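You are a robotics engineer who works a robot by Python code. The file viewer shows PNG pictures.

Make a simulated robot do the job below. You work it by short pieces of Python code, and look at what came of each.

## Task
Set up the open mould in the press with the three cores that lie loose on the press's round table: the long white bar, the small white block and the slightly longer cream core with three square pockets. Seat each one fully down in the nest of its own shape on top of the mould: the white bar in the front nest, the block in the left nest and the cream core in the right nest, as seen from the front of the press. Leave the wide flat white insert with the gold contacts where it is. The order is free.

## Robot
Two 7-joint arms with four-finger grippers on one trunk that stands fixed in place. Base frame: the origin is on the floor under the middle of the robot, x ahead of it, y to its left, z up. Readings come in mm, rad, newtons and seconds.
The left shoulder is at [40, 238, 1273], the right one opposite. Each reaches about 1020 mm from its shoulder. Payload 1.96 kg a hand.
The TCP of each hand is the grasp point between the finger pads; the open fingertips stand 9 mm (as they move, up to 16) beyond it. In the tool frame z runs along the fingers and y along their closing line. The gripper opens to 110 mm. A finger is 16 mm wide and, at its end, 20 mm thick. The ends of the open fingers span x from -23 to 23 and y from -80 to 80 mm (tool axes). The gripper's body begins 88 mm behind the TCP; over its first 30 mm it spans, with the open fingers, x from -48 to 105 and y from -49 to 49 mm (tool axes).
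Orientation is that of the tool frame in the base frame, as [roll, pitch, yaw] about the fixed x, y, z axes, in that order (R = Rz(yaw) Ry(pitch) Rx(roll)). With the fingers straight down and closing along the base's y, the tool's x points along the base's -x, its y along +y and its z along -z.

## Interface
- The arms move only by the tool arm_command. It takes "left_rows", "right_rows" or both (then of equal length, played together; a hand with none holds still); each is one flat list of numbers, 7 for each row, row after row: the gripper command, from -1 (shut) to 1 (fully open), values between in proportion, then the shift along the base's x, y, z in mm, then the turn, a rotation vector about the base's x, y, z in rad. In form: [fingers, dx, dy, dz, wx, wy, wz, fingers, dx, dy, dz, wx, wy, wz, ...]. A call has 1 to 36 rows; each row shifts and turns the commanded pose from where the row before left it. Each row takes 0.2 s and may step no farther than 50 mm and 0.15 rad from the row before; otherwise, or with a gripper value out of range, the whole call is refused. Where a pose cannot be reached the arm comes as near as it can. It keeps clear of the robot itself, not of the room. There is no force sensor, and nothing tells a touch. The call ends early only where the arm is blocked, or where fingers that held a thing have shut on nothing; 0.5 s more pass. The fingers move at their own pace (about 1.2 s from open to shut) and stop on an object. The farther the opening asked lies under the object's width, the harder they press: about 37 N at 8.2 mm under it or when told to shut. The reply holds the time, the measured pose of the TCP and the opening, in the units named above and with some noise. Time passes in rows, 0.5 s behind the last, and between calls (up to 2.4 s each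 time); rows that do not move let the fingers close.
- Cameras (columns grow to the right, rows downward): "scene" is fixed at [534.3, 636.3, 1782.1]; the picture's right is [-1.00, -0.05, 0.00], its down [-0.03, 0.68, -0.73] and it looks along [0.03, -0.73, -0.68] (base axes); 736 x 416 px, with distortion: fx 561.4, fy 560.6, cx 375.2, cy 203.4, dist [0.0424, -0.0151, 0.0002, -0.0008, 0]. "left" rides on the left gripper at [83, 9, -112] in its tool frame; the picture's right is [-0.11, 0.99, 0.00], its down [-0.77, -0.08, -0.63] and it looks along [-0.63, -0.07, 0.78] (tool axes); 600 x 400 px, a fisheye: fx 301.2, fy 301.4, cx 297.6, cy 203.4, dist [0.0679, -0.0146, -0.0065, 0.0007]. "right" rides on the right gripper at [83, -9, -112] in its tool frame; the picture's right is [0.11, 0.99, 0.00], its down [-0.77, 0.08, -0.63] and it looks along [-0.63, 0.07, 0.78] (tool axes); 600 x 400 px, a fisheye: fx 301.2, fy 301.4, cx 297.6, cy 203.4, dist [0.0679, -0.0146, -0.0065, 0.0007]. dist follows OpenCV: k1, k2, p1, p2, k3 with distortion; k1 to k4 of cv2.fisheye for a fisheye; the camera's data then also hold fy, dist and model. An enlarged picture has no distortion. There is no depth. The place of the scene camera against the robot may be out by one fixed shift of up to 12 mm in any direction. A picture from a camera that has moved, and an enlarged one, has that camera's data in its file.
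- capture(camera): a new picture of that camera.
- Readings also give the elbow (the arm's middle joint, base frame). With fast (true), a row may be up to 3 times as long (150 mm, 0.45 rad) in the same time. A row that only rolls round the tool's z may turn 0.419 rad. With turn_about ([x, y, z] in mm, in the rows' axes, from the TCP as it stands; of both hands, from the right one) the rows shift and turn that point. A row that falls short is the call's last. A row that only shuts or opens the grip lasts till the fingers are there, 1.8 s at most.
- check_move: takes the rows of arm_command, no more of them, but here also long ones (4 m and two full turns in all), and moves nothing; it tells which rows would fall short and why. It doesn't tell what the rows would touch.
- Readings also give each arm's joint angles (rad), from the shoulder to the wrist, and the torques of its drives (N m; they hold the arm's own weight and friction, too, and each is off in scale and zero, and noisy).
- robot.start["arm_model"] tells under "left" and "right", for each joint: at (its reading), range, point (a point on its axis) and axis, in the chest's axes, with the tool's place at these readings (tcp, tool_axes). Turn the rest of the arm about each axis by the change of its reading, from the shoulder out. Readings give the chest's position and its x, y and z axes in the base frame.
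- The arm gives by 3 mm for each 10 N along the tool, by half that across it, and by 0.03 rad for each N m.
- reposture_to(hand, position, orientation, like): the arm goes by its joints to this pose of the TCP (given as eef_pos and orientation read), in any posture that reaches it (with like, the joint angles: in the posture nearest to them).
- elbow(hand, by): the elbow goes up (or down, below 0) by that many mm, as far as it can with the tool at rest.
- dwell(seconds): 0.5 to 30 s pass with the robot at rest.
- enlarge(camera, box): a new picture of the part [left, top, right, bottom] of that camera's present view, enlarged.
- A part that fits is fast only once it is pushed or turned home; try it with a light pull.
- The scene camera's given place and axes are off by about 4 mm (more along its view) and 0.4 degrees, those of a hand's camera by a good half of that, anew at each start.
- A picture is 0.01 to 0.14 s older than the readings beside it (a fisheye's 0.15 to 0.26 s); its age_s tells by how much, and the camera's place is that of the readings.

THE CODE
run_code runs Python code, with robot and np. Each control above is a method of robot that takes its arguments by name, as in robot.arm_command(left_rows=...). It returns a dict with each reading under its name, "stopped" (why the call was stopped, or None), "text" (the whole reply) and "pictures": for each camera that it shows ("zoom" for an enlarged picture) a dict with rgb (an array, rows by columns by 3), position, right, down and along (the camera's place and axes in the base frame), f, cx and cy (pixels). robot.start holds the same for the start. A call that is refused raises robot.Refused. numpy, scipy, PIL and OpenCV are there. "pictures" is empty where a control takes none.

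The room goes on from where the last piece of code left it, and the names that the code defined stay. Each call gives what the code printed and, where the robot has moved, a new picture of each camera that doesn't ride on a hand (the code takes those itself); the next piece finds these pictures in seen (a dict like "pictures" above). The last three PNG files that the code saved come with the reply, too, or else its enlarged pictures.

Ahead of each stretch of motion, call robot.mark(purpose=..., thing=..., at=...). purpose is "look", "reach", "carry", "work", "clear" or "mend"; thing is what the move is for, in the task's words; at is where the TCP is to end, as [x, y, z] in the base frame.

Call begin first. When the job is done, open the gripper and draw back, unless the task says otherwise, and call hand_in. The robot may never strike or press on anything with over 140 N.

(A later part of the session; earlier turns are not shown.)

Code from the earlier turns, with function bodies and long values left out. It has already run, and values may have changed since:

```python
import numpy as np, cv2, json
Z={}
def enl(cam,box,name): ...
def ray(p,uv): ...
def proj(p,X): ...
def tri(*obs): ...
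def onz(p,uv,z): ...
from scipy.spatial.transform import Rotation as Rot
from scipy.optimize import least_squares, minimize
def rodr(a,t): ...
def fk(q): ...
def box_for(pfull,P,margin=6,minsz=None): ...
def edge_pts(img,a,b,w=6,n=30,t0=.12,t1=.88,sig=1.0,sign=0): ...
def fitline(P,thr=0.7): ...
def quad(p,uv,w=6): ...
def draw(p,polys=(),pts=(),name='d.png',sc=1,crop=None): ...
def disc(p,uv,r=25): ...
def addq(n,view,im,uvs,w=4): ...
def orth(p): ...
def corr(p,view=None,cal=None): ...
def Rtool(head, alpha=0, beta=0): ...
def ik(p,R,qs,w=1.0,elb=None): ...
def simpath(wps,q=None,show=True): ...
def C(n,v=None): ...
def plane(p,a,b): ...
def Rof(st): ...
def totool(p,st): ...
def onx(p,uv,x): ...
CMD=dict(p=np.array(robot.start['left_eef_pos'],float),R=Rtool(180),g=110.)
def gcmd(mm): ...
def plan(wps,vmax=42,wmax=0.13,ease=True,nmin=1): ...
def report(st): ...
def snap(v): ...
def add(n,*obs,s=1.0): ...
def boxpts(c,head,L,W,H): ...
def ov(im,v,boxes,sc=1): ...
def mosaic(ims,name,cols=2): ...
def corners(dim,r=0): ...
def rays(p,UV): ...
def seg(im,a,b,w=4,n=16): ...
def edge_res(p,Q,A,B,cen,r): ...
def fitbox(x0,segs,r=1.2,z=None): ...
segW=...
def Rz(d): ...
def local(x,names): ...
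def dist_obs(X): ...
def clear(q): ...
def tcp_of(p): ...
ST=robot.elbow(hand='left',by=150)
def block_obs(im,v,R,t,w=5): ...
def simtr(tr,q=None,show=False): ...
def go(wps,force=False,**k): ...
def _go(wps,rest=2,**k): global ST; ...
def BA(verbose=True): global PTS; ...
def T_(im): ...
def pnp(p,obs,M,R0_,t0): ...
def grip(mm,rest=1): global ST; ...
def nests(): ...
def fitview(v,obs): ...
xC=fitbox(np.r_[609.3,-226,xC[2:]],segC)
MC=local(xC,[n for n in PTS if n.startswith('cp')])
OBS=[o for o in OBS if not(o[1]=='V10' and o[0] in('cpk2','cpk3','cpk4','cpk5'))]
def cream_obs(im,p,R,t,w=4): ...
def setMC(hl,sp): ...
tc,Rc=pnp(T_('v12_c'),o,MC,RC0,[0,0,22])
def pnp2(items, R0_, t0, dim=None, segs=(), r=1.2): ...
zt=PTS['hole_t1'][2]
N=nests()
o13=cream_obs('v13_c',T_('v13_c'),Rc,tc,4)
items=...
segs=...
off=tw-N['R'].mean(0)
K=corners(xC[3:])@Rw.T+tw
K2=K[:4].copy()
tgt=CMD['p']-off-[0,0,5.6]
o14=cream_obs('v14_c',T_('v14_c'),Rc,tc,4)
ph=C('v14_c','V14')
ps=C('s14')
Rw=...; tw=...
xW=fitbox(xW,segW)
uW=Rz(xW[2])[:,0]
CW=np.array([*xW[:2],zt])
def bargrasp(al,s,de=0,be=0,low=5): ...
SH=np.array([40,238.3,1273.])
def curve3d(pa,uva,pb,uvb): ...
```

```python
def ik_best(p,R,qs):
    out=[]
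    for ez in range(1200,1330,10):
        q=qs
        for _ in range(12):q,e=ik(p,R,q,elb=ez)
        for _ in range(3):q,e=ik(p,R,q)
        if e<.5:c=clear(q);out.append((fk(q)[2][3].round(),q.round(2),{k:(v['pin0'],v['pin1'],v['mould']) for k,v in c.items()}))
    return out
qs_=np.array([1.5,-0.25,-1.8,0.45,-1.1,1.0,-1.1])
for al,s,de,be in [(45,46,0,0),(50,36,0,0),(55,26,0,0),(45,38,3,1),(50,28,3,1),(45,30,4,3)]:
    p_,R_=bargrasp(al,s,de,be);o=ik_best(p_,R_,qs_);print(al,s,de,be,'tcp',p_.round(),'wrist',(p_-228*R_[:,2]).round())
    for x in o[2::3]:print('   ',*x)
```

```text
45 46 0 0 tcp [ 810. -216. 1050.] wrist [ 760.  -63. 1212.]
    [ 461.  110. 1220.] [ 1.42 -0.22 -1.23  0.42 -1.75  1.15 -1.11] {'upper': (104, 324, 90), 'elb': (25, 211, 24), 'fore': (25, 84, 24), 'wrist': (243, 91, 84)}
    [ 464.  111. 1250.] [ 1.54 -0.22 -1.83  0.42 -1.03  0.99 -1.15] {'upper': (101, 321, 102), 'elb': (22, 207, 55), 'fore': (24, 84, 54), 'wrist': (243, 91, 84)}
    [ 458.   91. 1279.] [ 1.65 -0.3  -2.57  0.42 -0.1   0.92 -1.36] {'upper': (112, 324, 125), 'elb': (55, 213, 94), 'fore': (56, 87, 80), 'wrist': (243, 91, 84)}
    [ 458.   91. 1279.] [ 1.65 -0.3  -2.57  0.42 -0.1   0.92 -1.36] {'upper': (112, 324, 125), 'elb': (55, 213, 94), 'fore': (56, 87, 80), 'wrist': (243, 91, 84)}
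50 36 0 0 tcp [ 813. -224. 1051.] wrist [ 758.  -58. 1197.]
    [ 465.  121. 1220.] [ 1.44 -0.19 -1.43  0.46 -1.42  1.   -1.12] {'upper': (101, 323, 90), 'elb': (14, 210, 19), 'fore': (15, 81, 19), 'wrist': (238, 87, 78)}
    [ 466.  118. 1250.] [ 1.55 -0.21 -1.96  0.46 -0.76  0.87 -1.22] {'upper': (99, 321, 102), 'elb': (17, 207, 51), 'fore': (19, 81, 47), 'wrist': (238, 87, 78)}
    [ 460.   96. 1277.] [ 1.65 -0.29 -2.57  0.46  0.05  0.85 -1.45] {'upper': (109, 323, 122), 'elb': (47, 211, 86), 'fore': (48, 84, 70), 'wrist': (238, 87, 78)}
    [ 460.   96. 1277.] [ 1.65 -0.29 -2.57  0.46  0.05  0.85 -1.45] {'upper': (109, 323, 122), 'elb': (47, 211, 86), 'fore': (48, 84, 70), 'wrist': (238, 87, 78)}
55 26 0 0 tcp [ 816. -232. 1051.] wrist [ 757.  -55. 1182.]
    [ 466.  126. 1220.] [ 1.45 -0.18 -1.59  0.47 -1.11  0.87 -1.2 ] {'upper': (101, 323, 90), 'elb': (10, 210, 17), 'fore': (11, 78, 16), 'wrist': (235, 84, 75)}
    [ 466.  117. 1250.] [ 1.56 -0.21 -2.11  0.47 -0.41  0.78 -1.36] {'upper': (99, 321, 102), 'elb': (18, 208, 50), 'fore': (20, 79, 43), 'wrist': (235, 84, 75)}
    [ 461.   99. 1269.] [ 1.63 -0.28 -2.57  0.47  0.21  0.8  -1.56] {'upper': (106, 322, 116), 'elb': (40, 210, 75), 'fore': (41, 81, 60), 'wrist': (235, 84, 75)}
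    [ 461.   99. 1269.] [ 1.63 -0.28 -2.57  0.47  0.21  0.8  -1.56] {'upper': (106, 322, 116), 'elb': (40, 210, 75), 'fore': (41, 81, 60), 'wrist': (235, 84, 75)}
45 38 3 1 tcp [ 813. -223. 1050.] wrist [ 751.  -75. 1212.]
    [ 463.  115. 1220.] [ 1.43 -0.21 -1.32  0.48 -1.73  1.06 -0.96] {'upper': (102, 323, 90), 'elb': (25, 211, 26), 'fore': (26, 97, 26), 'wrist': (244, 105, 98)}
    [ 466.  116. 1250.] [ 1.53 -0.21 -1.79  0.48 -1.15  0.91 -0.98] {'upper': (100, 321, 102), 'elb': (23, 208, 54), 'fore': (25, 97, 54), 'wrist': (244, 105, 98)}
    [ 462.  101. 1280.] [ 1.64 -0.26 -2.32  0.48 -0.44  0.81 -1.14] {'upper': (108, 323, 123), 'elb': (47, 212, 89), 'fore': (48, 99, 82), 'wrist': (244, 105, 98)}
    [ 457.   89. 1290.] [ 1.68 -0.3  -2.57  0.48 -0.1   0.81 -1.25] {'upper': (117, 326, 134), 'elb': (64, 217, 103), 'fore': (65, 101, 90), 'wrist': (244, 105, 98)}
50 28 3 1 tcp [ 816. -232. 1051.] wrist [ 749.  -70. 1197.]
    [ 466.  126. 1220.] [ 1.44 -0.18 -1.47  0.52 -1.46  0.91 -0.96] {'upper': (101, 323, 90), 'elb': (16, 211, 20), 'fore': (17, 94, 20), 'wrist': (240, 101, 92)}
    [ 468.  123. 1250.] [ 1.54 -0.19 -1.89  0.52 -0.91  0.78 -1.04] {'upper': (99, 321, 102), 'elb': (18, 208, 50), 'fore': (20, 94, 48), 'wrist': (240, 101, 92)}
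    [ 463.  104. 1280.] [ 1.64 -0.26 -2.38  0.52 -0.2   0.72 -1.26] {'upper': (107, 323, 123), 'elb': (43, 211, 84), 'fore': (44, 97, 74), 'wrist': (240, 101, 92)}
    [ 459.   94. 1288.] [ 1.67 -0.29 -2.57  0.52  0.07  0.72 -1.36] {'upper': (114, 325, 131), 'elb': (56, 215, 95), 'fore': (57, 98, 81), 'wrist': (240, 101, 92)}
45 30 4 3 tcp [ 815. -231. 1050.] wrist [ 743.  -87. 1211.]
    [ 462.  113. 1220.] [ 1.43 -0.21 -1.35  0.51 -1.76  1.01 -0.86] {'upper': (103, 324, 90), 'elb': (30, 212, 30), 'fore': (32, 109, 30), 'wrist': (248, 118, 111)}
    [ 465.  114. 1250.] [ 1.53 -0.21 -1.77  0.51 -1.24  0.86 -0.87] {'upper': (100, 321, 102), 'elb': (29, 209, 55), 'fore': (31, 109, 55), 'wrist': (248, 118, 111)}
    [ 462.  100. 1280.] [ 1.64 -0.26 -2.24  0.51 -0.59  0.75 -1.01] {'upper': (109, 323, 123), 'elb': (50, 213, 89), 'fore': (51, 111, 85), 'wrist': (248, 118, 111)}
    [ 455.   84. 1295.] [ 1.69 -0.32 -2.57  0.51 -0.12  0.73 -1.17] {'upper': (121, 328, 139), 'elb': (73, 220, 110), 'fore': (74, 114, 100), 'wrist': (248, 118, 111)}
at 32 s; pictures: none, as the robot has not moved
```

```python
def lean_pose(cxy,head,al,low=4.5):
    R=Rtool(head,al);a=np.radians(al);p=np.r_[cxy[:2],0]-R@[-15,0,7];p[2]=zt+low+21.5*np.sin(a)+14*np.cos(a);return p,R
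def hd(d):return np.array([np.cos(np.radians(d)),np.sin(np.radians(d)),0])
vW=Rz(xW[2])[:,1]
for head,al in [(-45,42),(-45,45),(-50,45),(-40,42)]:
    P=CW-35*uW+18*vW;c=P+12*hd(head)+27*hd(head-90)
    p1,R1=lean_pose(c,head,al);p2=p1+34*hd(-150);p3,_=lean_pose(CW+17*hd(-150)-5*hd(head),head,al)
    wps=[(CMD['p']+[0,0,45],CMD['R'],46,28),([715,60,1288],Rtool(338,4),50),([735,-70,1275],Rtool(325,22),60),(p1+[-22,22,95],R1,68),(p1,R1,68),(p2,R1,68),(p3,R1,60)]
    print(head,al,p1,p3)
    for k in (4,5,6,7):
        rows,tr=plan(wps[:k]);q,mn,em=simtr(tr);print('  ',q,fk(q)[2][3].round(),mn,round(em,1))
    print(robot.check_move(left_rows=[float(v) for v in rows.ravel()])['text'])
```

```text
-45 42 [ 823.14 -247.48 1049.6 ] [ 809.39 -263.75 1049.6 ]
   [ 1.73 -0.14 -1.81  0.84 -1.68  0.89  0.01] [ 469.  144. 1334.] {'upper': (134, 'pin0'), 'elb': (91, 'pin0'), 'fore': (91, 'pin0'), 'wrist': (127, 'pin1')} 0.0
   [ 1.55 -0.28 -1.79  0.54 -1.64  0.83 -0.18] [ 456.   85. 1257.] {'upper': (108, 'pin0'), 'elb': (62, 'pin0'), 'fore': (66, 'pin0'), 'wrist': (127, 'pin1')} 0.0
   [ 1.59 -0.24 -1.85  0.73 -1.73  0.79  0.05] [ 462.  100. 1271.] {'upper': (106, 'pin0'), 'elb': (57, 'pin0'), 'fore': (60, 'pin0'), 'wrist': (126, 'pin1')} 0.0
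   [ 1.56 -0.29 -1.81  0.59 -1.67  0.82 -0.1 ] [ 455.   82. 1260.] {'upper': (106, 'pin0'), 'elb': (56, 'pin0'), 'fore': (58, 'pin0'), 'wrist': (126, 'pin1')} 0.0
every row is in reach
-45 45 [ 822.57 -246.91 1049.92] [ 808.82 -263.18 1049.92]
   [ 1.73 -0.11 -1.81  0.91 -1.73  0.82  0.1 ] [ 472.  158. 1333.] {'upper': (136, 'pin0'), 'elb': (85, 'pin0'), 'fore': (85, 'pin0'), 'wrist': (127, 'pin1')} 0.0
   [ 1.55 -0.23 -1.8   0.64 -1.69  0.74 -0.06] [ 463.  105. 1256.] {'upper': (103, 'pin0'), 'elb': (49, 'pin0'), 'fore': (52, 'pin0'), 'wrist': (127, 'pin1')} 0.0
   [ 1.59 -0.21 -1.85  0.8  -1.79  0.72  0.16] [ 466.  115. 1270.] {'upper': (101, 'pin0'), 'elb': (43, 'pin0'), 'fore': (46, 'pin0'), 'wrist': (126, 'pin1')} 0.0
   [ 1.56 -0.24 -1.81  0.68 -1.74  0.74  0.02] [ 461.  100. 1260.] {'upper': (102, 'pin0'), 'elb': (44, 'pin0'), 'fore': (46, 'pin0'), 'wrist': (126, 'pin1')} 0.0
every row is in reach
-50 45 [ 819.85 -246.21 1049.92] [ 808.78 -263.22 1049.92]
   [ 1.7  -0.09 -1.76  0.9  -1.66  0.83 -0.07] [ 474.  164. 1325.] {'upper': (132, 'pin0'), 'elb': (77, 'pin0'), 'fore': (77, 'pin0'), 'wrist': (127, 'pin1')} 0.0
   [ 1.53 -0.22 -1.74  0.62 -1.62  0.77 -0.25] [ 464.  109. 1251.] {'upper': (100, 'pin0'), 'elb': (40, 'pin0'), 'fore': (42, 'pin0'), 'wrist': (127, 'pin1')} 0.0
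   [ 1.57 -0.19 -1.8   0.79 -1.71  0.72 -0.02] [ 468.  122. 1263.] {'upper': (99, 'pin0'), 'elb': (35, 'pin0'), 'fore': (38, 'pin0'), 'wrist': (126, 'pin1')} 0.0
   [ 1.53 -0.24 -1.75  0.64 -1.65  0.76 -0.19] [ 461.  101. 1252.] {'upper': (99, 'pin0'), 'elb': (34, 'pin0'), 'fore': (35, 'pin0'), 'wrist': (126, 'pin1')} 0.0
every row is in reach
-40 42 [ 825.97 -247.88 1049.6 ] [ 809.48 -263.66 1049.6 ]
   [ 1.75 -0.16 -1.85  0.85 -1.73  0.89  0.15] [ 467.  136. 1340.] {'upper': (138, 'pin0'), 'elb': (98, 'pin0'), 'fore': (99, 'pin0'), 'wrist': (127, 'pin1')} 0.0
   [ 1.56 -0.3  -1.84  0.54 -1.69  0.82 -0.02] [ 454.   78. 1260.] {'upper': (112, 'pin0'), 'elb': (72, 'pin0'), 'fore': (75, 'pin0'), 'wrist': (127, 'pin1')} 0.0
   [ 1.6  -0.27 -1.89  0.72 -1.78  0.79  0.21] [ 459.   92. 1276.] {'upper': (109, 'pin0'), 'elb': (66, 'pin0'), 'fore': (70, 'pin0'), 'wrist': (127, 'pin1')} 0.0
   [ 1.58 -0.3  -1.86  0.62 -1.74  0.81  0.09] [ 454.   79. 1266.] {'upper': (111, 'pin0'), 'elb': (68, 'pin0'), 'fore': (71, 'pin0'), 'wrist': (127, 'pin1')} 0.0
every row is in reach
at 32 s; pictures: scene
```

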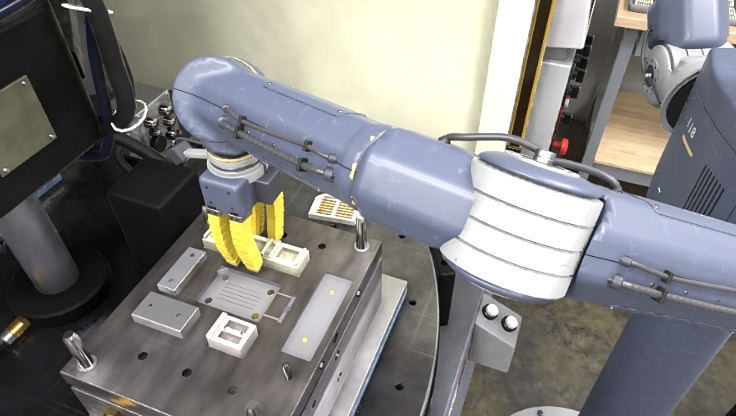

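```python
qn=np.array(ST['left_joint angles'])
for head,als,de in [(-40,(41,37,38.5),0),(-37,(41,37,38.5),0),(-40,(41,37,38.5),30)]:
    P=CW-35*uW+18*vW;c=P+12*hd(head)+27*hd(head-90)
    p1,R1=lean_pose(c,head,als[0]);p2,R2=lean_pose(c+40*hd(-150),head,als[1]);p3,R3=lean_pose(CW+19*hd(-150)-3*hd(head),head,als[2])
    pf,Rf=lean_pose(N['F'].mean(0),251.4,als[2]);pf[2]+=N['F'][0,2]-4-zt
    wps=[(CMD['p']+[0,0,45],CMD['R'],46,28),([715,60,1288],Rtool(338,4),50),([735,-70,1275],Rtool(328,22),60),(p1+[-22,22,95],R1,68),(p1,R1,68),(p2,R2,68),(p3,R3,60),(p3+[-10,10,90],R3,30),([720,-70,1285],Rtool(305,als[2]),30),([650,130,1290],Rtool(270,als[2]),30),(pf+[0,0,50],Rf,30),(pf,Rf,30)]
    q=qn
    if de:
        for _ in range(20):q,e=ik(CMD['p'],CMD['R'],q,elb=fk(qn)[2][3][2]+de)
    print(head,als,de,p1,p3)
    for k in (4,5,6,7,12):
        rows,tr=plan(wps[:k]);qq,mn,em=simtr(tr,q);print('  ',qq,fk(qq)[2][3].round(),mn,round(em,1))
        if k==7:print(robot.check_move(left_rows=[float(v) for v in rows.ravel()])['text'],clear(qq))
print(onz(C('z3'),(384,383),1219),onz(C('l_m','V0'),(515,212),1189.3),onz(C('S'),(253,403),1247))
```

```text
-40 (41, 37, 38.5) 0 [ 826.17 -248.05 1049.48] [ 809.98 -266.53 1049.15]
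   [ 1.75 -0.17 -1.85  0.82 -1.71  0.92  0.12] [ 465.  131. 1340.] {'upper': (138, 'pin0'), 'elb': (100, 'pin0'), 'fore': (101, 'pin0'), 'wrist': (127, 'pin1')} 0.0
   [ 1.56 -0.32 -1.83  0.5  -1.67  0.85 -0.07] [ 450.   70. 1259.] {'upper': (115, 'pin0'), 'elb': (77, 'pin0'), 'fore': (80, 'pin0'), 'wrist': (127, 'pin1')} 0.0
   [ 1.6  -0.33 -1.88  0.58 -1.7   0.92  0.03] [ 448.   65. 1273.] {'upper': (113, 'pin0'), 'elb': (72, 'pin0'), 'fore': (75, 'pin0'), 'wrist': (127, 'pin1')} 0.0
   [ 1.56 -0.37 -1.84  0.45 -1.66  0.91 -0.09] [ 441.   48. 1261.] {'upper': (111, 'pin0'), 'elb': (69, 'pin0'), 'fore': (72, 'pin0'), 'wrist': (126, 'pin1')} 0.0
every row is in reach {'upper': {'pin0': 137, 'pin1': 336, 'mould': 135}, 'elb': {'pin0': 107, 'pin1': 239, 'mould': 116}, 'fore': {'pin0': 110, 'pin1': 196, 'mould': 120}, 'wrist': {'pin0': 300, 'pin1': 216, 'mould': 210}}
   [ 1.83  0.78 -1.69  1.42 -1.29  1.74 -1.8 ] [ 369.  525. 1356.] {'upper': (112, 'pin0'), 'elb': (71, 'pin0'), 'fore': (74, 'pin0'), 'wrist': (103, 'mould')} 0.0
-37 (41, 37, 38.5) 0 [ 827.89 -248.17 1049.48] [ 810.12 -266.35 1049.15]
   [ 1.76 -0.19 -1.87  0.82 -1.74  0.92  0.2 ] [ 463.  126. 1343.] {'upper': (141, 'pin0'), 'elb': (105, 'pin0'), 'fore': (106, 'pin0'), 'wrist': (127, 'pin1')} 0.0
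   [ 1.56 -0.33 -1.86  0.49 -1.7   0.85  0.01] [ 448.   65. 1261.] {'upper': (119, 'pin0'), 'elb': (83, 'pin0'), 'fore': (87, 'pin0'), 'wrist': (127, 'pin1')} 0.0
   [ 1.6  -0.35 -1.9   0.57 -1.72  0.93  0.1 ] [ 446.   59. 1274.] {'upper': (116, 'pin0'), 'elb': (78, 'pin0'), 'fore': (82, 'pin0'), 'wrist': (127, 'pin1')} 0.0
   [ 1.57 -0.38 -1.87  0.46 -1.69  0.91  0.  ] [ 440.   47. 1263.] {'upper': (114, 'pin0'), 'elb': (75, 'pin0'), 'fore': (79, 'pin0'), 'wrist': (126, 'pin1')} 0.0
every row is in reach {'upper': {'pin0': 138, 'pin1': 337, 'mould': 138}, 'elb': {'pin0': 111, 'pin1': 242, 'mould': 119}, 'fore': {'pin0': 114, 'pin1': 202, 'mould': 125}, 'wrist': {'pin0': 303, 'pin1': 223, 'mould': 217}}
   [ 1.83  0.78 -1.69  1.42 -1.29  1.74 -1.8 ] [ 369.  525. 1356.] {'upper': (116, 'pin0'), 'elb': (78, 'pin0'), 'fore': (81, 'pin0'), 'wrist': (103, 'mould')} 0.0
-40 (41, 37, 38.5) 30 [ 826.17 -248.05 1049.48] [ 809.98 -266.53 1049.15]
   [ 1.84 -0.21 -2.11  0.82 -1.36  0.76  0.11] [ 455.  117. 1372.] {'upper': (167, 'pin0'), 'elb': (132, 'pin0'), 'fore': (132, 'pin0'), 'wrist': (127, 'pin1')} 0.0
   [ 1.62 -0.34 -2.1   0.5  -1.34  0.76 -0.08] [ 448.   64. 1276.] {'upper': (127, 'pin0'), 'elb': (93, 'pin0'), 'fore': (96, 'pin0'), 'wrist': (127, 'pin1')} 0.0
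   [ 1.67 -0.36 -2.14  0.58 -1.36  0.81  0.02] [ 444.   55. 1295.] {'upper': (123, 'pin0'), 'elb': (87, 'pin0'), 'fore': (90, 'pin0'), 'wrist': (127, 'pin1')} 0.0
   [ 1.62 -0.39 -2.11  0.45 -1.33  0.83 -0.1 ] [ 438.   43. 1275.] {'upper': (126, 'pin0'), 'elb': (89, 'pin0'), 'fore': (91, 'pin0'), 'wrist': (126, 'pin1')} 0.0
every row is in reach {'upper': {'pin0': 143, 'pin1': 339, 'mould': 147}, 'elb': {'pin0': 116, 'pin1': 244, 'mould': 130}, 'fore': {'pin0': 119, 'pin1': 199, 'mould': 135}, 'wrist': {'pin0': 300, 'pin1': 216, 'mould': 210}}
   [ 1.94  0.76 -1.88  1.42 -1.15  1.66 -1.84] [ 364.  520. 1386.] {'upper': (124, 'pin0'), 'elb': (87, 'pin0'), 'fore': (90, 'pin0'), 'wrist': (103, 'mould')} 0.0
[ 641.99  306.84 1219.  ] [ 642.71  308.58 1189.3 ] [ 661.46  368.61 1247.  ]
at 32 s; pictures: scene
```

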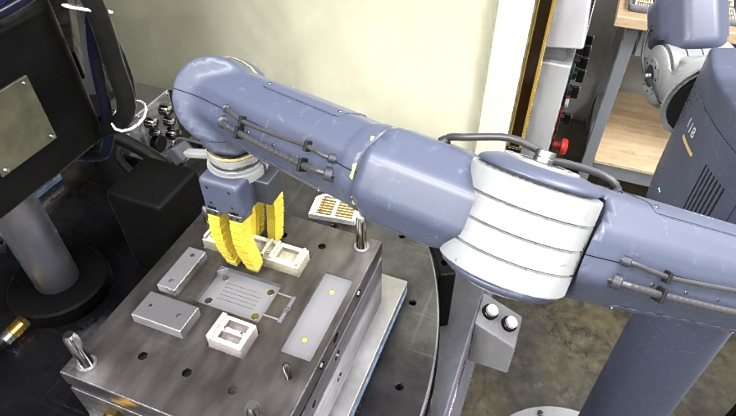

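```python
def go(wps,force=False,**k):
    kk={a:b for a,b in k.items() if a!='rest'}
    rows,tr=plan(wps,**kk);q,mn,em=simtr(tr);print('clearance',mn,'ik err %.1f'%em,'pred elbow',fk(q)[2][3].round())
    if not force and (mn['fore'][0]<65 or mn['elb'][0]<66 or mn['upper'][0]<95 or mn['wrist'][0]<60):print('NOT MOVED: too near');return None
    return _go(wps,**k)
head=-38
P=CW-35*uW+18*vW;c=P+12*hd(head)+29*hd(head-90)
p1,R1=lean_pose(c,head,41)
robot.mark(purpose='clear',thing='cream core with three square pockets',at=[float(v) for v in CMD['p']+[0,0,45]])
grip(46,rest=0)
robot.mark(purpose='reach',thing='long white bar',at=[float(v) for v in p1])
go([(CMD['p']+[0,0,45],CMD['R'],46,28),([712,60,1288],Rtool(338,4),52),([735,-75,1272],Rtool(329,22),64),(p1+[-10,8,62],R1,76)])
snap('V15');enl('left',[190,110,400,310],'v15_w');enl('scene',[195,90,335,210],'s15')
```

```text
t 32.6 stopped None pos [716.2, 122.2, 1207.9] off [0.17 0.15 2.33] rot off deg [ 0.16 -0.17  0.02] gap 46.7
  q [2.047, 0.25, -2.107, 1.107, -1.517, 1.745, -0.169] elbow [434.9, 319.3, 1458.2] tau [24.95, 0.83, 7.85, -5.22, 0.15, -0.17, -0.24]
clearance {'upper': (124, 'pin0'), 'elb': (89, 'pin0'), 'fore': (92, 'pin0'), 'wrist': (127, 'pin1')} ik err 0.0 pred elbow [ 459.   97. 1311.]
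16 rows
t 36.0 stopped None pos [816.6, -241.9, 1113.5] off [ 0.52 -0.18  2.02] rot off deg [-0.03 -0.08  0.38] gap 75.6
  q [1.689, -0.251, -1.874, 0.679, -1.696, 0.894, 0.106] elbow [461.4, 96.1, 1312.6] tau [28.11, 3.31, 6.55, -4.2, -0.39, -1.12, -0.21]
at 36 s; pictures: scene, V15.png, v15_w.png, s15.png
```

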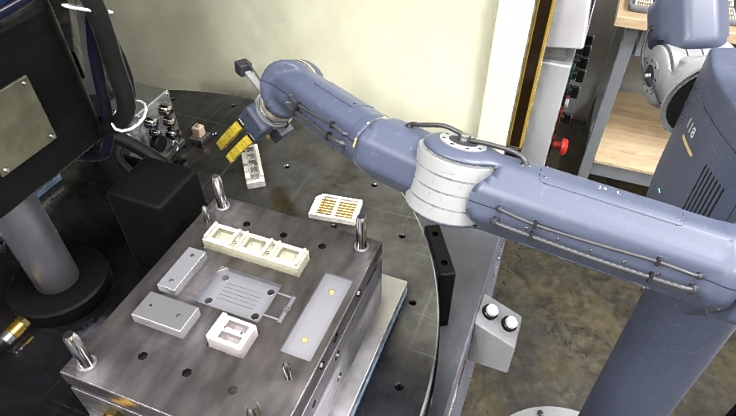

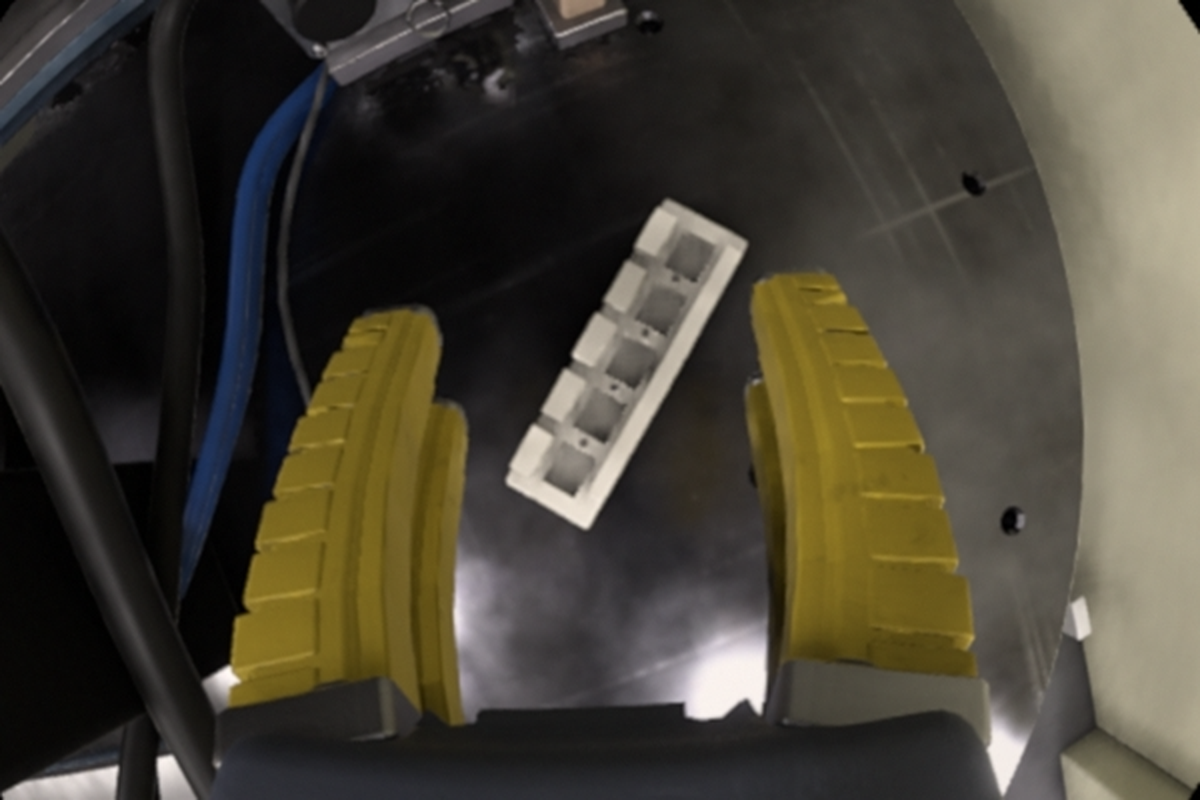

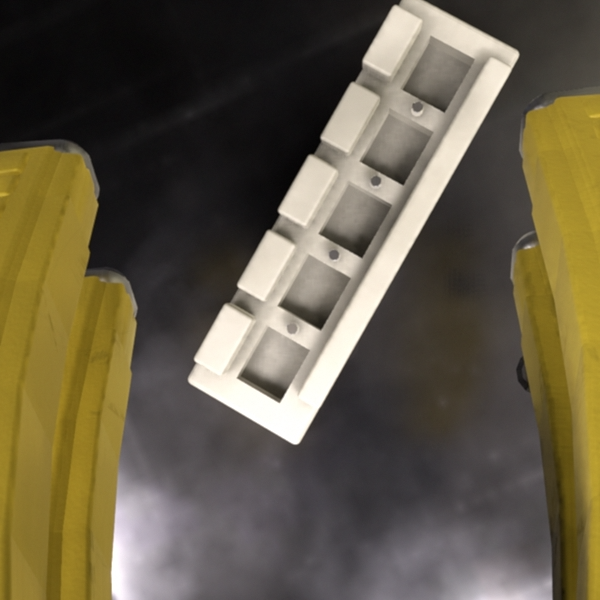

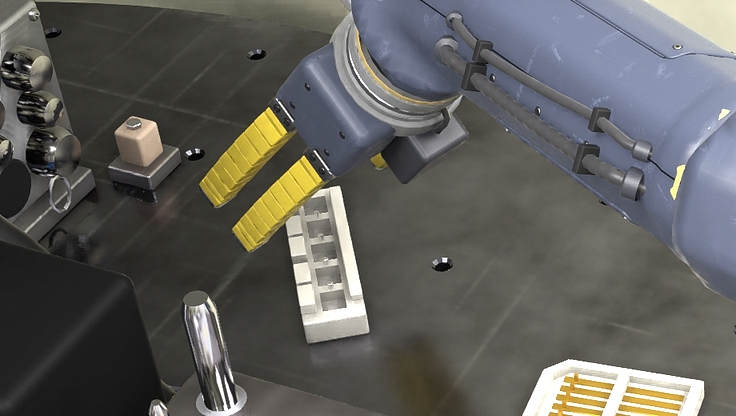

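```python
for i,uv in enumerate([(292,328.5),(333.5,255),(375.5,181),(417,107)]):add(f'wpin{i}',('V15','v15_w',uv),s=.6)
pk=[[(268,326),(308,350),(279,402),(237,378)],[(309,254),(350,277),(320,330),(278,305)],[(350,182),(391,205),(362,257),(320,233)],[(391,110),(433,131),(403,185),(361,162)],[(432,36),(474,59),(445,112),(403,89)]]
WQ=[quad(Z['v15_w'],q,3)[0] for q in pk];print([q.round(1).tolist() for q in WQ])
add('hole_t4',('V15','V15',(324.5,10.5)),('S','s15',(194.5,154)));add('hole_t5',('V15','V15',(486.3,91.7)),('S','s15',(256,55)));add('hole_t6',('V15','V15',(506.3,260)),('S','z1',(263.5,30.5)))
BA(False);zt=PTS['hole_t1'][2];N=nests()
segW2=segW+[('v15_w','V15',(195,386),(288,441)),('v15_w','V15',(303,438),(322,405)),('v15_w','V15',(325,400),(500,90)),('v15_w','V15',(428,2),(512,48)),('v15_w','V15',(189,375),(195,364))]
xW=fitbox(xW,segW2);MW=local(xW,[n for n in PTS if n.startswith('wp')]);print(MW)
ph=C('v15_w','V15');CW=np.array([*xW[:2],zt])
for q in WQ:print([(Rz(xW[2]).T@(onz(ph,uv,zt+xW[5])-CW))[:2].round(1).tolist() for uv in q])
enl('scene',[210,120,270,180],'s15b');enl('left',[170,180,260,260],'v15_f')
```

```text
[[[268.1, 326.0], [309.5, 349.9], [279.2, 402.7], [236.7, 377.9]], [[308.7, 254.3], [350.4, 277.5], [320.4, 330.1], [278.1, 305.4]], [[349.6, 181.4], [392.0, 204.7], [361.4, 257.6], [319.4, 234.1]], [[391.2, 108.9], [433.3, 131.8], [402.8, 184.9], [360.4, 161.8]], [[432.0, 36.0], [474.7, 58.8], [444.2, 112.2], [401.7, 89.3]]]
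S [ 2.43  4.7  11.67] [-0.24  0.2  -0.03] H [-0.95 -0.4  -6.93] [ 0.07  0.07 -0.16] sdH [0.59 0.85 0.93] [0.08 0.08 0.07]
rms 7.619510571884846 [('hole_t5', 'V15', array([ -68.5, -123.2])), ('hole_t5', 's15', array([5.4, 0.3])), ('L0', 'v7_blk', array([-2.6, -0.2]))]
V0 [ 0.32  0.09 -0.5 ] [0.01 0.06 0.03]
V1 [-0.3  -1.14  0.07] [-0.08  0.04  0.12]
V10 [ 0.39 -0.1   0.88] [-0.    0.    0.02]
V13 [ 0.46  0.24 -1.08] [ 0.    0.02 -0.03]
V15 [-0.83  0.39 -0.09] [-0.01 -0.02 -0.03]
V4 [0.54 0.58 0.28] [-0.05  0.05 -0.04]
V5 [-0.24 -0.01 -0.3 ] [-0.    0.02 -0.02]
V7 [-0.45 -0.9   0.57] [ 0.01 -0.08  0.02]
R0 [ 781.55   80.34 1191.75] [0.57 0.45 1.21]
L0 [ 733.42  233.67 1191.76] [0.56 0.46 1.21]
hole_t1 [ 513.01  -77.33 1022.39] [0.47 0.59 1.32]
cpin0 [ 629.82 -242.17 1045.11] [0.54 0.63 1.31]
wpin0 [ 811.08 -223.05 1041.68] [0.66 0.7  1.41]
[ 822.85 -255.54  -71.99  125.13   35.81   15.44] rms 0.25 [(1, 2), (2, 6), (7, 4), (0, 1), (2, 3), (1, 2), (1, 5), (4, 5), (5, 6), (6, 7), (6, 7), (7, 4), (4, 5)]
{'wpin0': array([-34.54,  -1.14,  19.29]), 'wpin1': array([-11.63,  -0.99,  19.31]), 'wpin2': array([11.46, -0.9 , 19.19]), 'wpin3': array([34.43, -0.65, 19.16])}
[[-37.5, 5.2], [-37.5, -8.0], [-54.3, -8.0], [-54.4, 5.6]]
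[[-14.7, 5.3], [-14.6, -7.9], [-31.3, -7.9], [-31.2, 5.6]]
[[8.4, 5.6], [8.5, -7.8], [-8.3, -7.8], [-8.4, 5.5]]
[[31.5, 5.5], [31.6, -7.7], [14.7, -7.7], [14.6, 5.6]]
[[54.6, 5.8], [54.6, -7.6], [37.7, -7.6], [37.6, 5.7]]
at 36 s; pictures: s15b.png, v15_f.png
```

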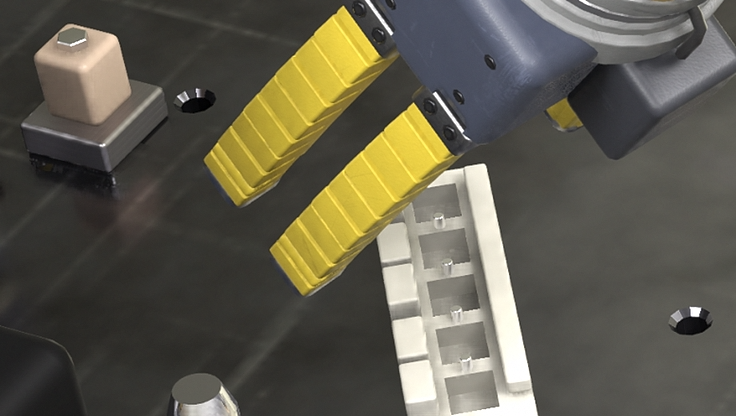

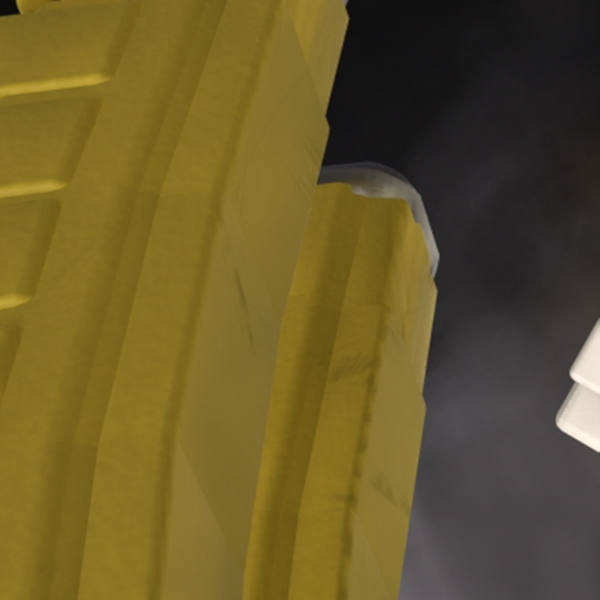

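```python
OBS=[o for o in OBS if o[0]!='hole_t5']
BA(False);zt=PTS['hole_t1'][2];N=nests()
ph=C('v15_w','V15');d=PTS['wpin3']-PTS['wpin0'];hW=np.degrees(np.arctan2(d[1],d[0]));cp=np.mean([PTS[f'wpin{i}'] for i in range(4)],0)+Rz(hW)[:,1]*1.0
xW=fitbox(np.r_[cp[:2],hW,124.8,35.9,15.7],segW2);MW=local(xW,[n for n in PTS if n.startswith('wp')]);print(MW)
CW=np.array([*xW[:2],zt])
for k,q in enumerate(WQ):
    for i,uv in enumerate(q):MW[f'p{k}{i}']=Rz(xW[2]).T@(onz(ph,uv,zt+xW[5])-CW)
    print([MW[f'p{k}{i}'][:2].round(1).tolist() for i in range(4)])
def ony(p,uv,y):
    o,d=ray(p,uv);return o+d*(y-o[1])/d[1]
def tcp_true(v):
    p=C(v,v);T=T_(v);R=orth(p)@orth(T).T;return p['position']-R@T['position'],R
tt,Rt=tcp_true('V15');print('true tcp',tt,tt-CMD['p'])
Ts=dict(C('s15b'));Ts['position']=Rt.T@(Ts['position']-tt)
for k in('right','down','along'):Ts[k]=Rt.T@Ts[k]
for uv,y in [((308,297),-56),((268,257),-56),((241,208),-56),((203,167),-56),((343,272),-39),((278,186),-39)]:
    X=ony(Ts,uv,y);print(X,'below tcp',-(Rt@X)[2].round(1))
print(onx(T_('v15_f'),(365,162),-8),onx(T_('v15_f'),(439,262),-21),onx(T_('v15_w'),(512,275),-21))
```

```text
S [ 2.76  4.29 11.39] [-0.25  0.18 -0.03] H [-1.05 -0.34 -7.15] [ 0.05  0.09 -0.14] sdH [0.59 0.84 0.93] [0.07 0.08 0.07]
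rms 0.47904432546278364 [('L0', 'v7_blk', array([-2.6, -0.1]))]
V0 [ 0.31  0.03 -0.48] [0.02 0.05 0.01]
V1 [-0.26 -0.92  0.08] [-0.05  0.04  0.08]
V10 [ 0.32 -0.1   0.81] [-0.   -0.    0.01]
V13 [ 0.49  0.29 -1.13] [ 0.    0.03 -0.03]
V15 [-0.83  0.34  0.1 ] [-0.02 -0.02  0.01]
V4 [0.51 0.57 0.24] [-0.05  0.05 -0.04]
V5 [-0.25  0.01 -0.34] [-0.    0.02 -0.02]
V7 [-0.4  -0.83  0.46] [ 0.01 -0.08  0.01]
R0 [ 781.57   80.33 1192.1 ] [0.57 0.45 1.2 ]
L0 [ 733.4   233.66 1192.11] [0.56 0.45 1.2 ]
hole_t1 [ 513.07  -77.31 1022.74] [0.47 0.59 1.32]
cpin0 [ 629.93 -242.11 1045.45] [0.54 0.62 1.3 ]
wpin0 [ 811.02 -222.93 1042.1 ] [0.65 0.69 1.4 ]
[ 822.8  -255.34  -71.77  124.86   35.96   15.63] rms 0.14 [(1, 2), (6, 7), (7, 4), (4, 5), (2, 3), (1, 2), (1, 5), (4, 5), (5, 6), (6, 7), (6, 7), (7, 4), (4, 5)]
{'wpin0': array([-34.46,  -1.04,  19.36]), 'wpin1': array([-11.59,  -1.  ,  19.41]), 'wpin2': array([11.45, -1.02, 19.33]), 'wpin3': array([34.36, -0.88, 19.34])}
[[-37.4, 5.3], [-37.4, -7.9], [-54.2, -7.9], [-54.2, 5.7]]
[[-14.6, 5.3], [-14.6, -7.9], [-31.2, -7.8], [-31.1, 5.7]]
[[8.4, 5.4], [8.5, -7.9], [-8.3, -7.8], [-8.3, 5.5]]
[[31.5, 5.3], [31.5, -7.9], [14.7, -7.8], [14.6, 5.5]]
[[54.5, 5.4], [54.4, -7.9], [37.6, -7.9], [37.6, 5.4]]
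true tcp [ 816.31 -241.   1113.1 ] [0.23 0.71 1.61]
[-23.85 -56.     8.52] below tcp 21.9
[ -8.21 -56.    14.2 ] below tcp 15.9
[  6.34 -56.     9.61] below tcp 2.9
[ 21.78 -56.    13.84] below tcp -4.0
[-22.01 -39.    17.06] below tcp 27.2
[  7.68 -39.    18.31] below tcp 8.7
[ -8.   -42.84  11.19] [-21.   -39.49  12.18] [-21.    40.23  13.94]
at 36 s; pictures: none, as the robot has not moved
```

```python
uW=Rz(xW[2])[:,0];vW=Rz(xW[2])[:,1]
P=CW-38*uW+18*vW;c=P+13*hd(head)+31*hd(head-90)
BI=np.array([0.2,0.5,1.5])
p1,R1=lean_pose(c,head,41,5);p2,R2=lean_pose(c+50*hd(-145),head,37.5,5)
for a in (-22,4,14,27):print(a,[(Rz(xW[2]).T@(p1+a*hd(head)+y*hd(head-90)-CW))[:2].round(1) for y in(-38,38)])
robot.mark(purpose='reach',thing='long white bar',at=[float(v) for v in p1])
if go([(p1-BI+[0,0,25],R1,76,24),(p1-BI,R1,76,18)],rest=0):
    enl('scene',[195,105,315,205],'s16')
```

```text
-22 [array([-43.8,  22.6]), array([ -1.5, -40.6])]
4 [array([-22.2,  37. ]), array([ 20.1, -26.2])]
14 [array([-13.9,  42.6]), array([ 28.4, -20.6])]
27 [array([-3. , 49.8]), array([ 39.2, -13.4])]
clearance {'upper': (122, 'pin0'), 'elb': (87, 'pin0'), 'fore': (91, 'pin0'), 'wrist': (192, 'mould')} ik err 0.0 pred elbow [ 450.   68. 1264.]
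4 rows
t 37.3 stopped None pos [823.1, -250.3, 1051.9] off [-1.17  0.39  0.99] rot off deg [-0.06 -0.12  0.15] gap 75.6
  q [1.576, -0.319, -1.873, 0.524, -1.691, 0.84, 0.031] elbow [451.5, 69.5, 1266.8] tau [27.47, 1.7, 5.55, -3.32, -0.3, -1.08, -0.16]
at 37 s; pictures: scene, s16.png
```

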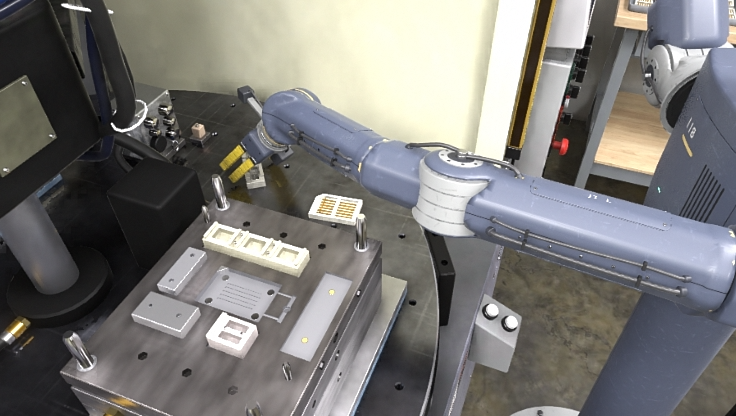

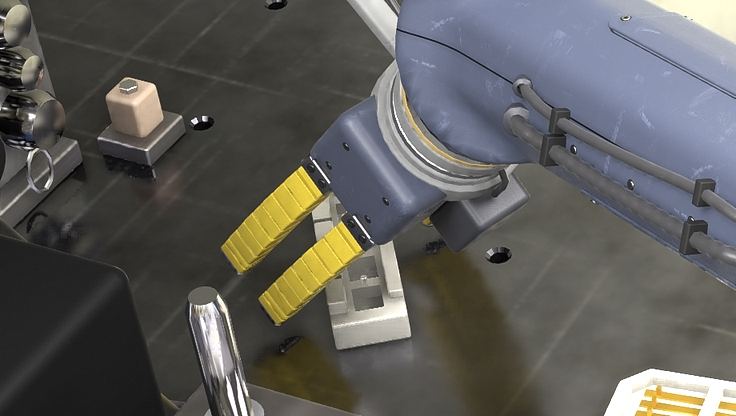

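```python
robot.mark(purpose='work',thing='long white bar',at=[float(v) for v in p2])
if go([(p2-BI,R2,76,9)]):
    snap('V17');enl('left',[170,70,420,320],'v17_w');enl('scene',[195,105,315,205],'s17')
```

```text
clearance {'upper': (122, 'pin0'), 'elb': (88, 'pin0'), 'fore': (92, 'pin0'), 'wrist': (196, 'mould')} ik err 0.0 pred elbow [ 446.   59. 1279.]
9 rows
t 39.1 stopped None pos [783.8, -280.4, 1052.8] off [-0.23 -0.47  2.37] rot off deg [-0.03 -0.23  0.33] gap 75.6
  q [1.62, -0.346, -1.918, 0.625, -1.726, 0.904, 0.155] elbow [446.8, 55.5, 1282.2] tau [25.91, 2.15, 6.65, -4.49, -0.13, -0.91, -0.22]
at 39 s; pictures: scene, V17.png, v17_w.png, s17.png
```

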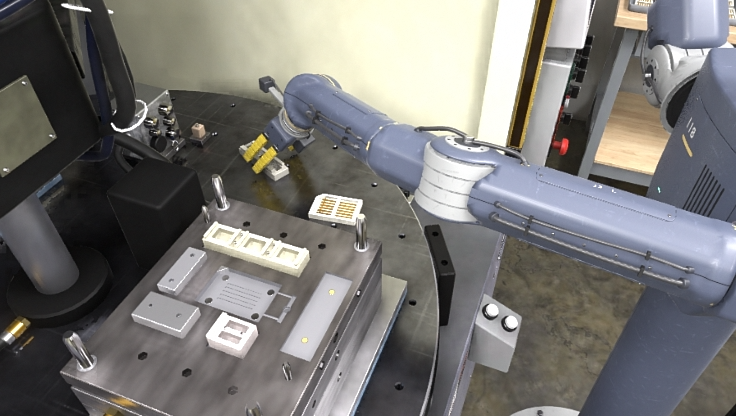

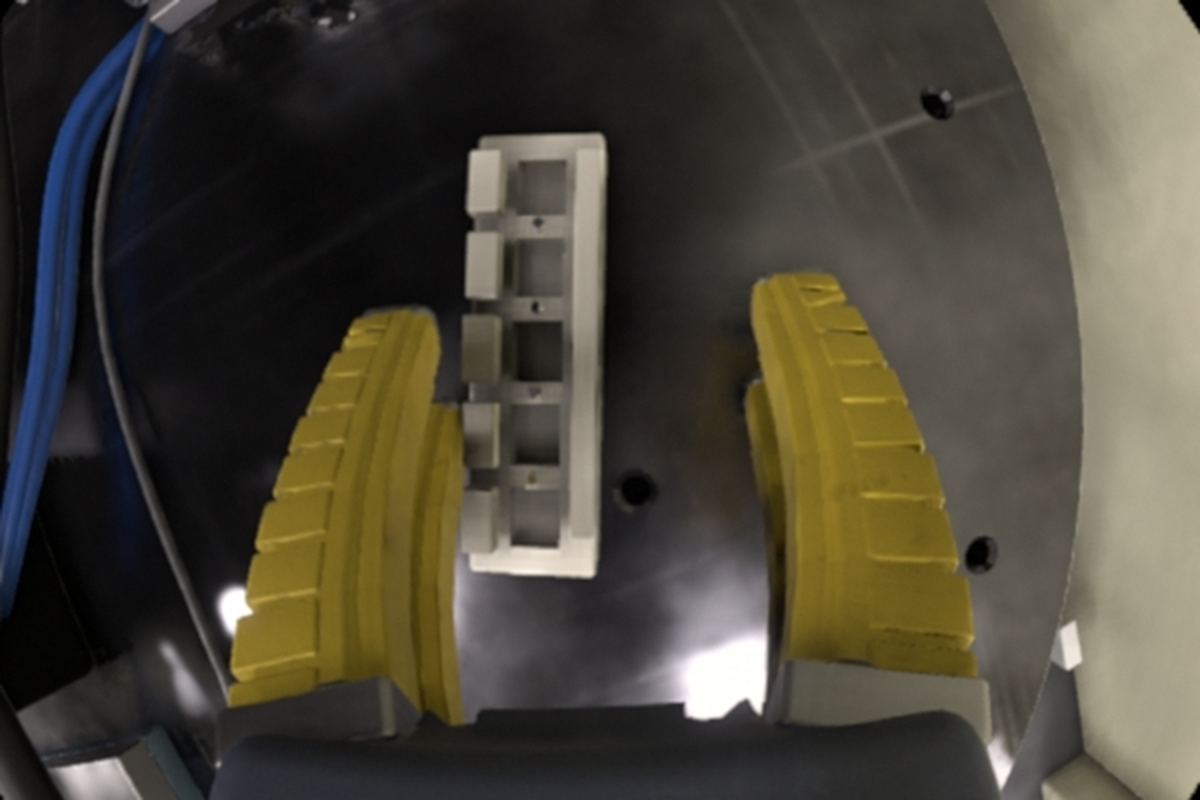

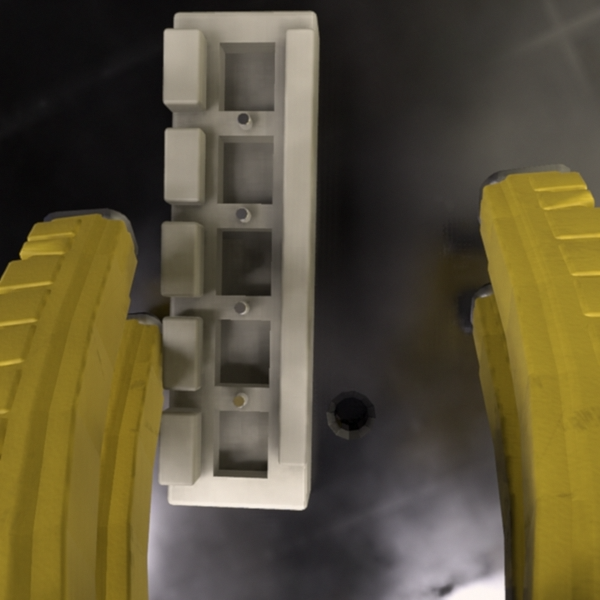

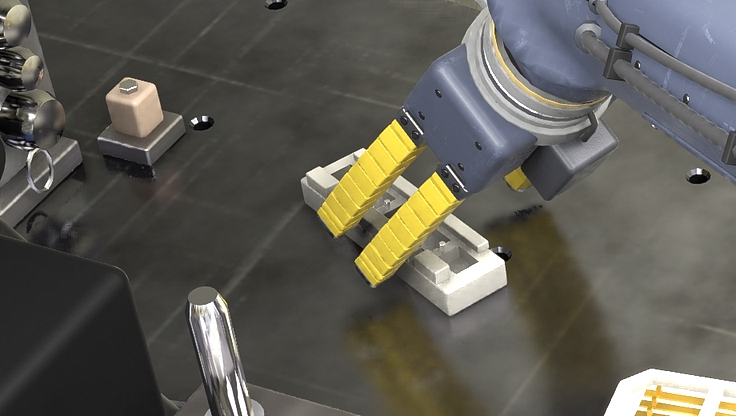

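```python
pins17=[(f'wpin{i}',uv) for i,uv in enumerate([(238.5,401),(240,307.5),(242,214),(243.5,120)])]
ph=C('v17_w','V17')
s=least_squares(lambda x:np.concatenate([proj(ph,Rz(x[2])@MW[n]+[x[0],x[1],x[3]])[0]-uv for n,uv in pins17]),[800,-270,-44,zt]);print(s.x)
def bar_obs(im,p,R,t,w=4,ks=range(5)):
    o=[]
    for k in ks:
        q,c=quad(Z[im],proj(p,[R@MW[f'p{k}{i}']+t for i in range(4)]),w);o+=[(f'p{k}{i}',q[i]) for i in range(4)]
    return o
o17=pins17+bar_obs('v17_w',ph,Rz(s.x[2]),s.x[[0,1,3]],3)
tw,Rw=pnp(ph,o17,MW,Rz(s.x[2]),s.x[[0,1,3]]);hW2=np.degrees(np.arctan2(Rw[1,0],Rw[0,0]));print(hW2,'hole',onz(ph,(351,413.5),zt),PTS['hole_t3'])
tt,Rt=tcp_true('V17');print(tt-CMD['p'],'tcp above bar bottom',tt[2]-tw[2])
for al,s_ in [(37,0),(35,0),(35,5),(33,5),(33,10),(31,10),(30,15)]:
    p3,R3=lean_pose(tw-s_*hd(hW2),hW2,al,4.5)
    rows,tr=plan([(p3,R3,56,10)]);q,mn,em=simtr(tr)
    rows,tr=plan([(p3,R3,56,10),(p3+[-8,6,60],R3,56)]);q2,mn2,em2=simtr(tr)
    print(al,s_,p3,q,mn2,round(em2,1),robot.check_move(left_rows=[float(v) for v in rows.ravel()])['text'])
```

```text
[ 802.15 -272.17  -43.62 1021.2 ]
pnp t [ 801.48 -272.71 1021.73] rot [-1.38  1.86 -0.06] rms 1.15
-43.69105757116189 hole [ 753.46 -265.74 1022.74] [ 754.38 -265.89 1022.74]
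[-1.39  0.47  2.03] tcp above bar bottom 30.73543900497009
37 0 [ 807.1  -278.07 1051.36] [ 1.51 -0.4  -1.57  0.37 -1.89  1.02 -0.26] {'upper': (138, 'pin0'), 'elb': (111, 'pin0'), 'fore': (115, 'pin0'), 'wrist': (214, 'mould')} 5.1 left hand would fall short: row 3 (row 3: joint 2 at its end (1 is at the shoulder); short by 5.0 mm and 0.035 rad; another posture of the arm reaches the last pose)
35 0 [ 807.46 -278.42 1051.04] [ 1.51 -0.4  -1.57  0.37 -1.9   1.05 -0.27] {'upper': (140, 'pin0'), 'elb': (117, 'pin0'), 'fore': (120, 'pin0'), 'wrist': (216, 'mould')} 10.8 left hand would fall short: row 2, 3 (row 2: joint 2 at its end (1 is at the shoulder); short by 6.0 mm and 0.017 rad; another posture of the arm reaches the last pose)
35 5 [ 803.85 -274.97 1051.04] [ 1.52 -0.4  -1.57  0.37 -1.9   1.06 -0.28] {'upper': (138, 'pin0'), 'elb': (115, 'pin0'), 'fore': (120, 'pin0'), 'wrist': (215, 'mould')} 6.2 left hand would fall short: row 3 (row 3: joint 2 at its end (1 is at the shoulder); short by 5.0 mm and 0.035 rad; another posture of the arm reaches the last pose)
33 5 [ 804.21 -275.31 1050.69] [ 1.52 -0.4  -1.57  0.37 -1.91  1.1  -0.28] {'upper': (141, 'pin0'), 'elb': (118, 'pin0'), 'fore': (120, 'pin0'), 'wrist': (217, 'mould')} 12.1 left hand would fall short: row 2 (row 2: joint 2 at its end (1 is at the shoulder); short by 6.0 mm and 0.035 rad; no clear posture reaches the last pose from here; it does with the tool turned by [-0.035, -0.489, 0.209] rad about the base axes)
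33 10 [ 800.59 -271.86 1050.69] [ 1.52 -0.4  -1.57  0.37 -1.91  1.11 -0.29] {'upper': (138, 'pin0'), 'elb': (115, 'pin0'), 'fore': (120, 'pin0'), 'wrist': (216, 'mould')} 7.5 left hand would fall short: row 2 (row 2: joint 2 at its end (1 is at the shoulder); short by 3.0 mm and 0.017 rad; another posture of the arm reaches the last pose)
31 10 [ 800.94 -272.19 1050.31] [ 1.53 -0.4  -1.57  0.37 -1.92  1.14 -0.3 ] {'upper': (141, 'pin0'), 'elb': (118, 'pin0'), 'fore': (120, 'pin0'), 'wrist': (218, 'mould')} 13.4 left hand would fall short: row 2 (row 2: joint 2 at its end (1 is at the shoulder); short by 6.0 mm and 0.035 rad; no clear posture reaches the last pose from here; it does with the tool turned by [-0.017, -0.489, 0.192] rad about the base axes)
30 15 [ 797.5  -268.9  1050.11] [ 1.53 -0.4  -1.57  0.37 -1.93  1.17 -0.31] {'upper': (140, 'pin0'), 'elb': (116, 'pin0'), 'fore': (120, 'pin0'), 'wrist': (218, 'mould')} 12.0 left hand would fall short: row 2, 3 (row 2: joint 2 at its end (1 is at the shoulder); short by 4.0 mm and 0.035 rad; no clear posture reaches the last pose from here; it does with the tool turned by [-0.017, -0.489, 0.192] rad about the base axes)
at 39 s; pictures: scene
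```

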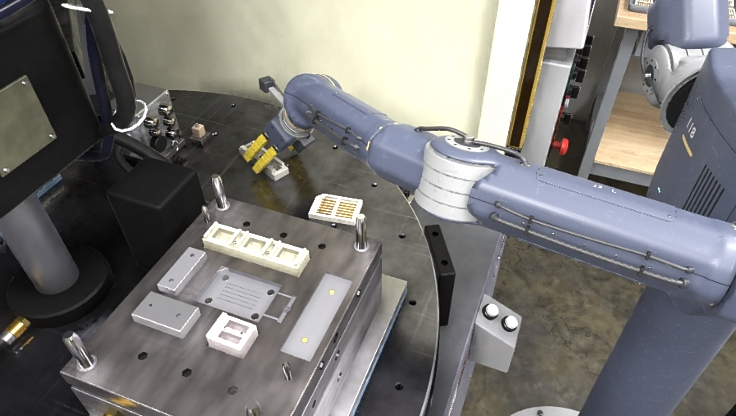

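```python
cW=np.array([801.9,-272.4,zt])
for al,s_ in [(38,8),(39,6),(40,3),(40,6),(41,3),(42,3)]:
    p3,R3=lean_pose(cW-s_*hd(hW2),hW2,al,4.7);p3=p3-[-1.0,0.4,1.5]
    rows,tr=plan([(p3,R3,56,10)]);q,mn,em=simtr(tr)
    rows,tr=plan([(p3,R3,56,10),(p3+[-12,8,60],R3,56)]);q2,mn2,em2=simtr(tr)
    txt=robot.check_move(left_rows=[float(v) for v in rows.ravel()])['text'];print(al,s_,p3,q,mn2['fore'],round(em2,1),txt)
    if 'every row' in txt and q[1]>-0.375 and q[3]>0.43:break
robot.mark(purpose='reach',thing='long white bar',at=[float(v) for v in p3])
if go([(p3,R3,54,10)]):
    snap('V18');enl('left',[170,70,420,320],'v18_w');enl('scene',[225,125,305,190],'s18')
    RW0=Rtool(0,al).T;o18=bar_obs('v18_w',C('v18_w'),Rz(hW2),cW-[0,0,1],6);tb,Rb=pnp(T_('v18_w'),o18,MW,RW0,[-15,0,25])
```

```text
38 8 [ 802.55 -272.46 1050.21] [ 1.56 -0.37 -1.83  0.45 -1.63  0.92 -0.18] (101, 'pin0') 0.0 every row is in reach
clearance {'upper': (131, 'pin0'), 'elb': (105, 'pin0'), 'fore': (109, 'pin0'), 'wrist': (211, 'mould')} ik err 0.0 pred elbow [ 441.   49. 1262.]
5 rows
t 40.3 stopped None pos [802.8, -272.7, 1050.3] off [ 0.25 -0.24  0.09] rot off deg [ 0.1   0.   -0.03] gap 55.0
  q [1.566, -0.37, -1.829, 0.449, -1.623, 0.925, -0.185] elbow [439.7, 48.9, 1262.2] tau [27.22, 0.95, 4.96, -2.24, -0.15, -1.08, -0.14]
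pnp t [-17.94   1.86  21.33] rot [-1.99  4.95  1.1 ] rms 4.86
at 40 s; pictures: scene, V18.png, v18_w.png, s18.png
```

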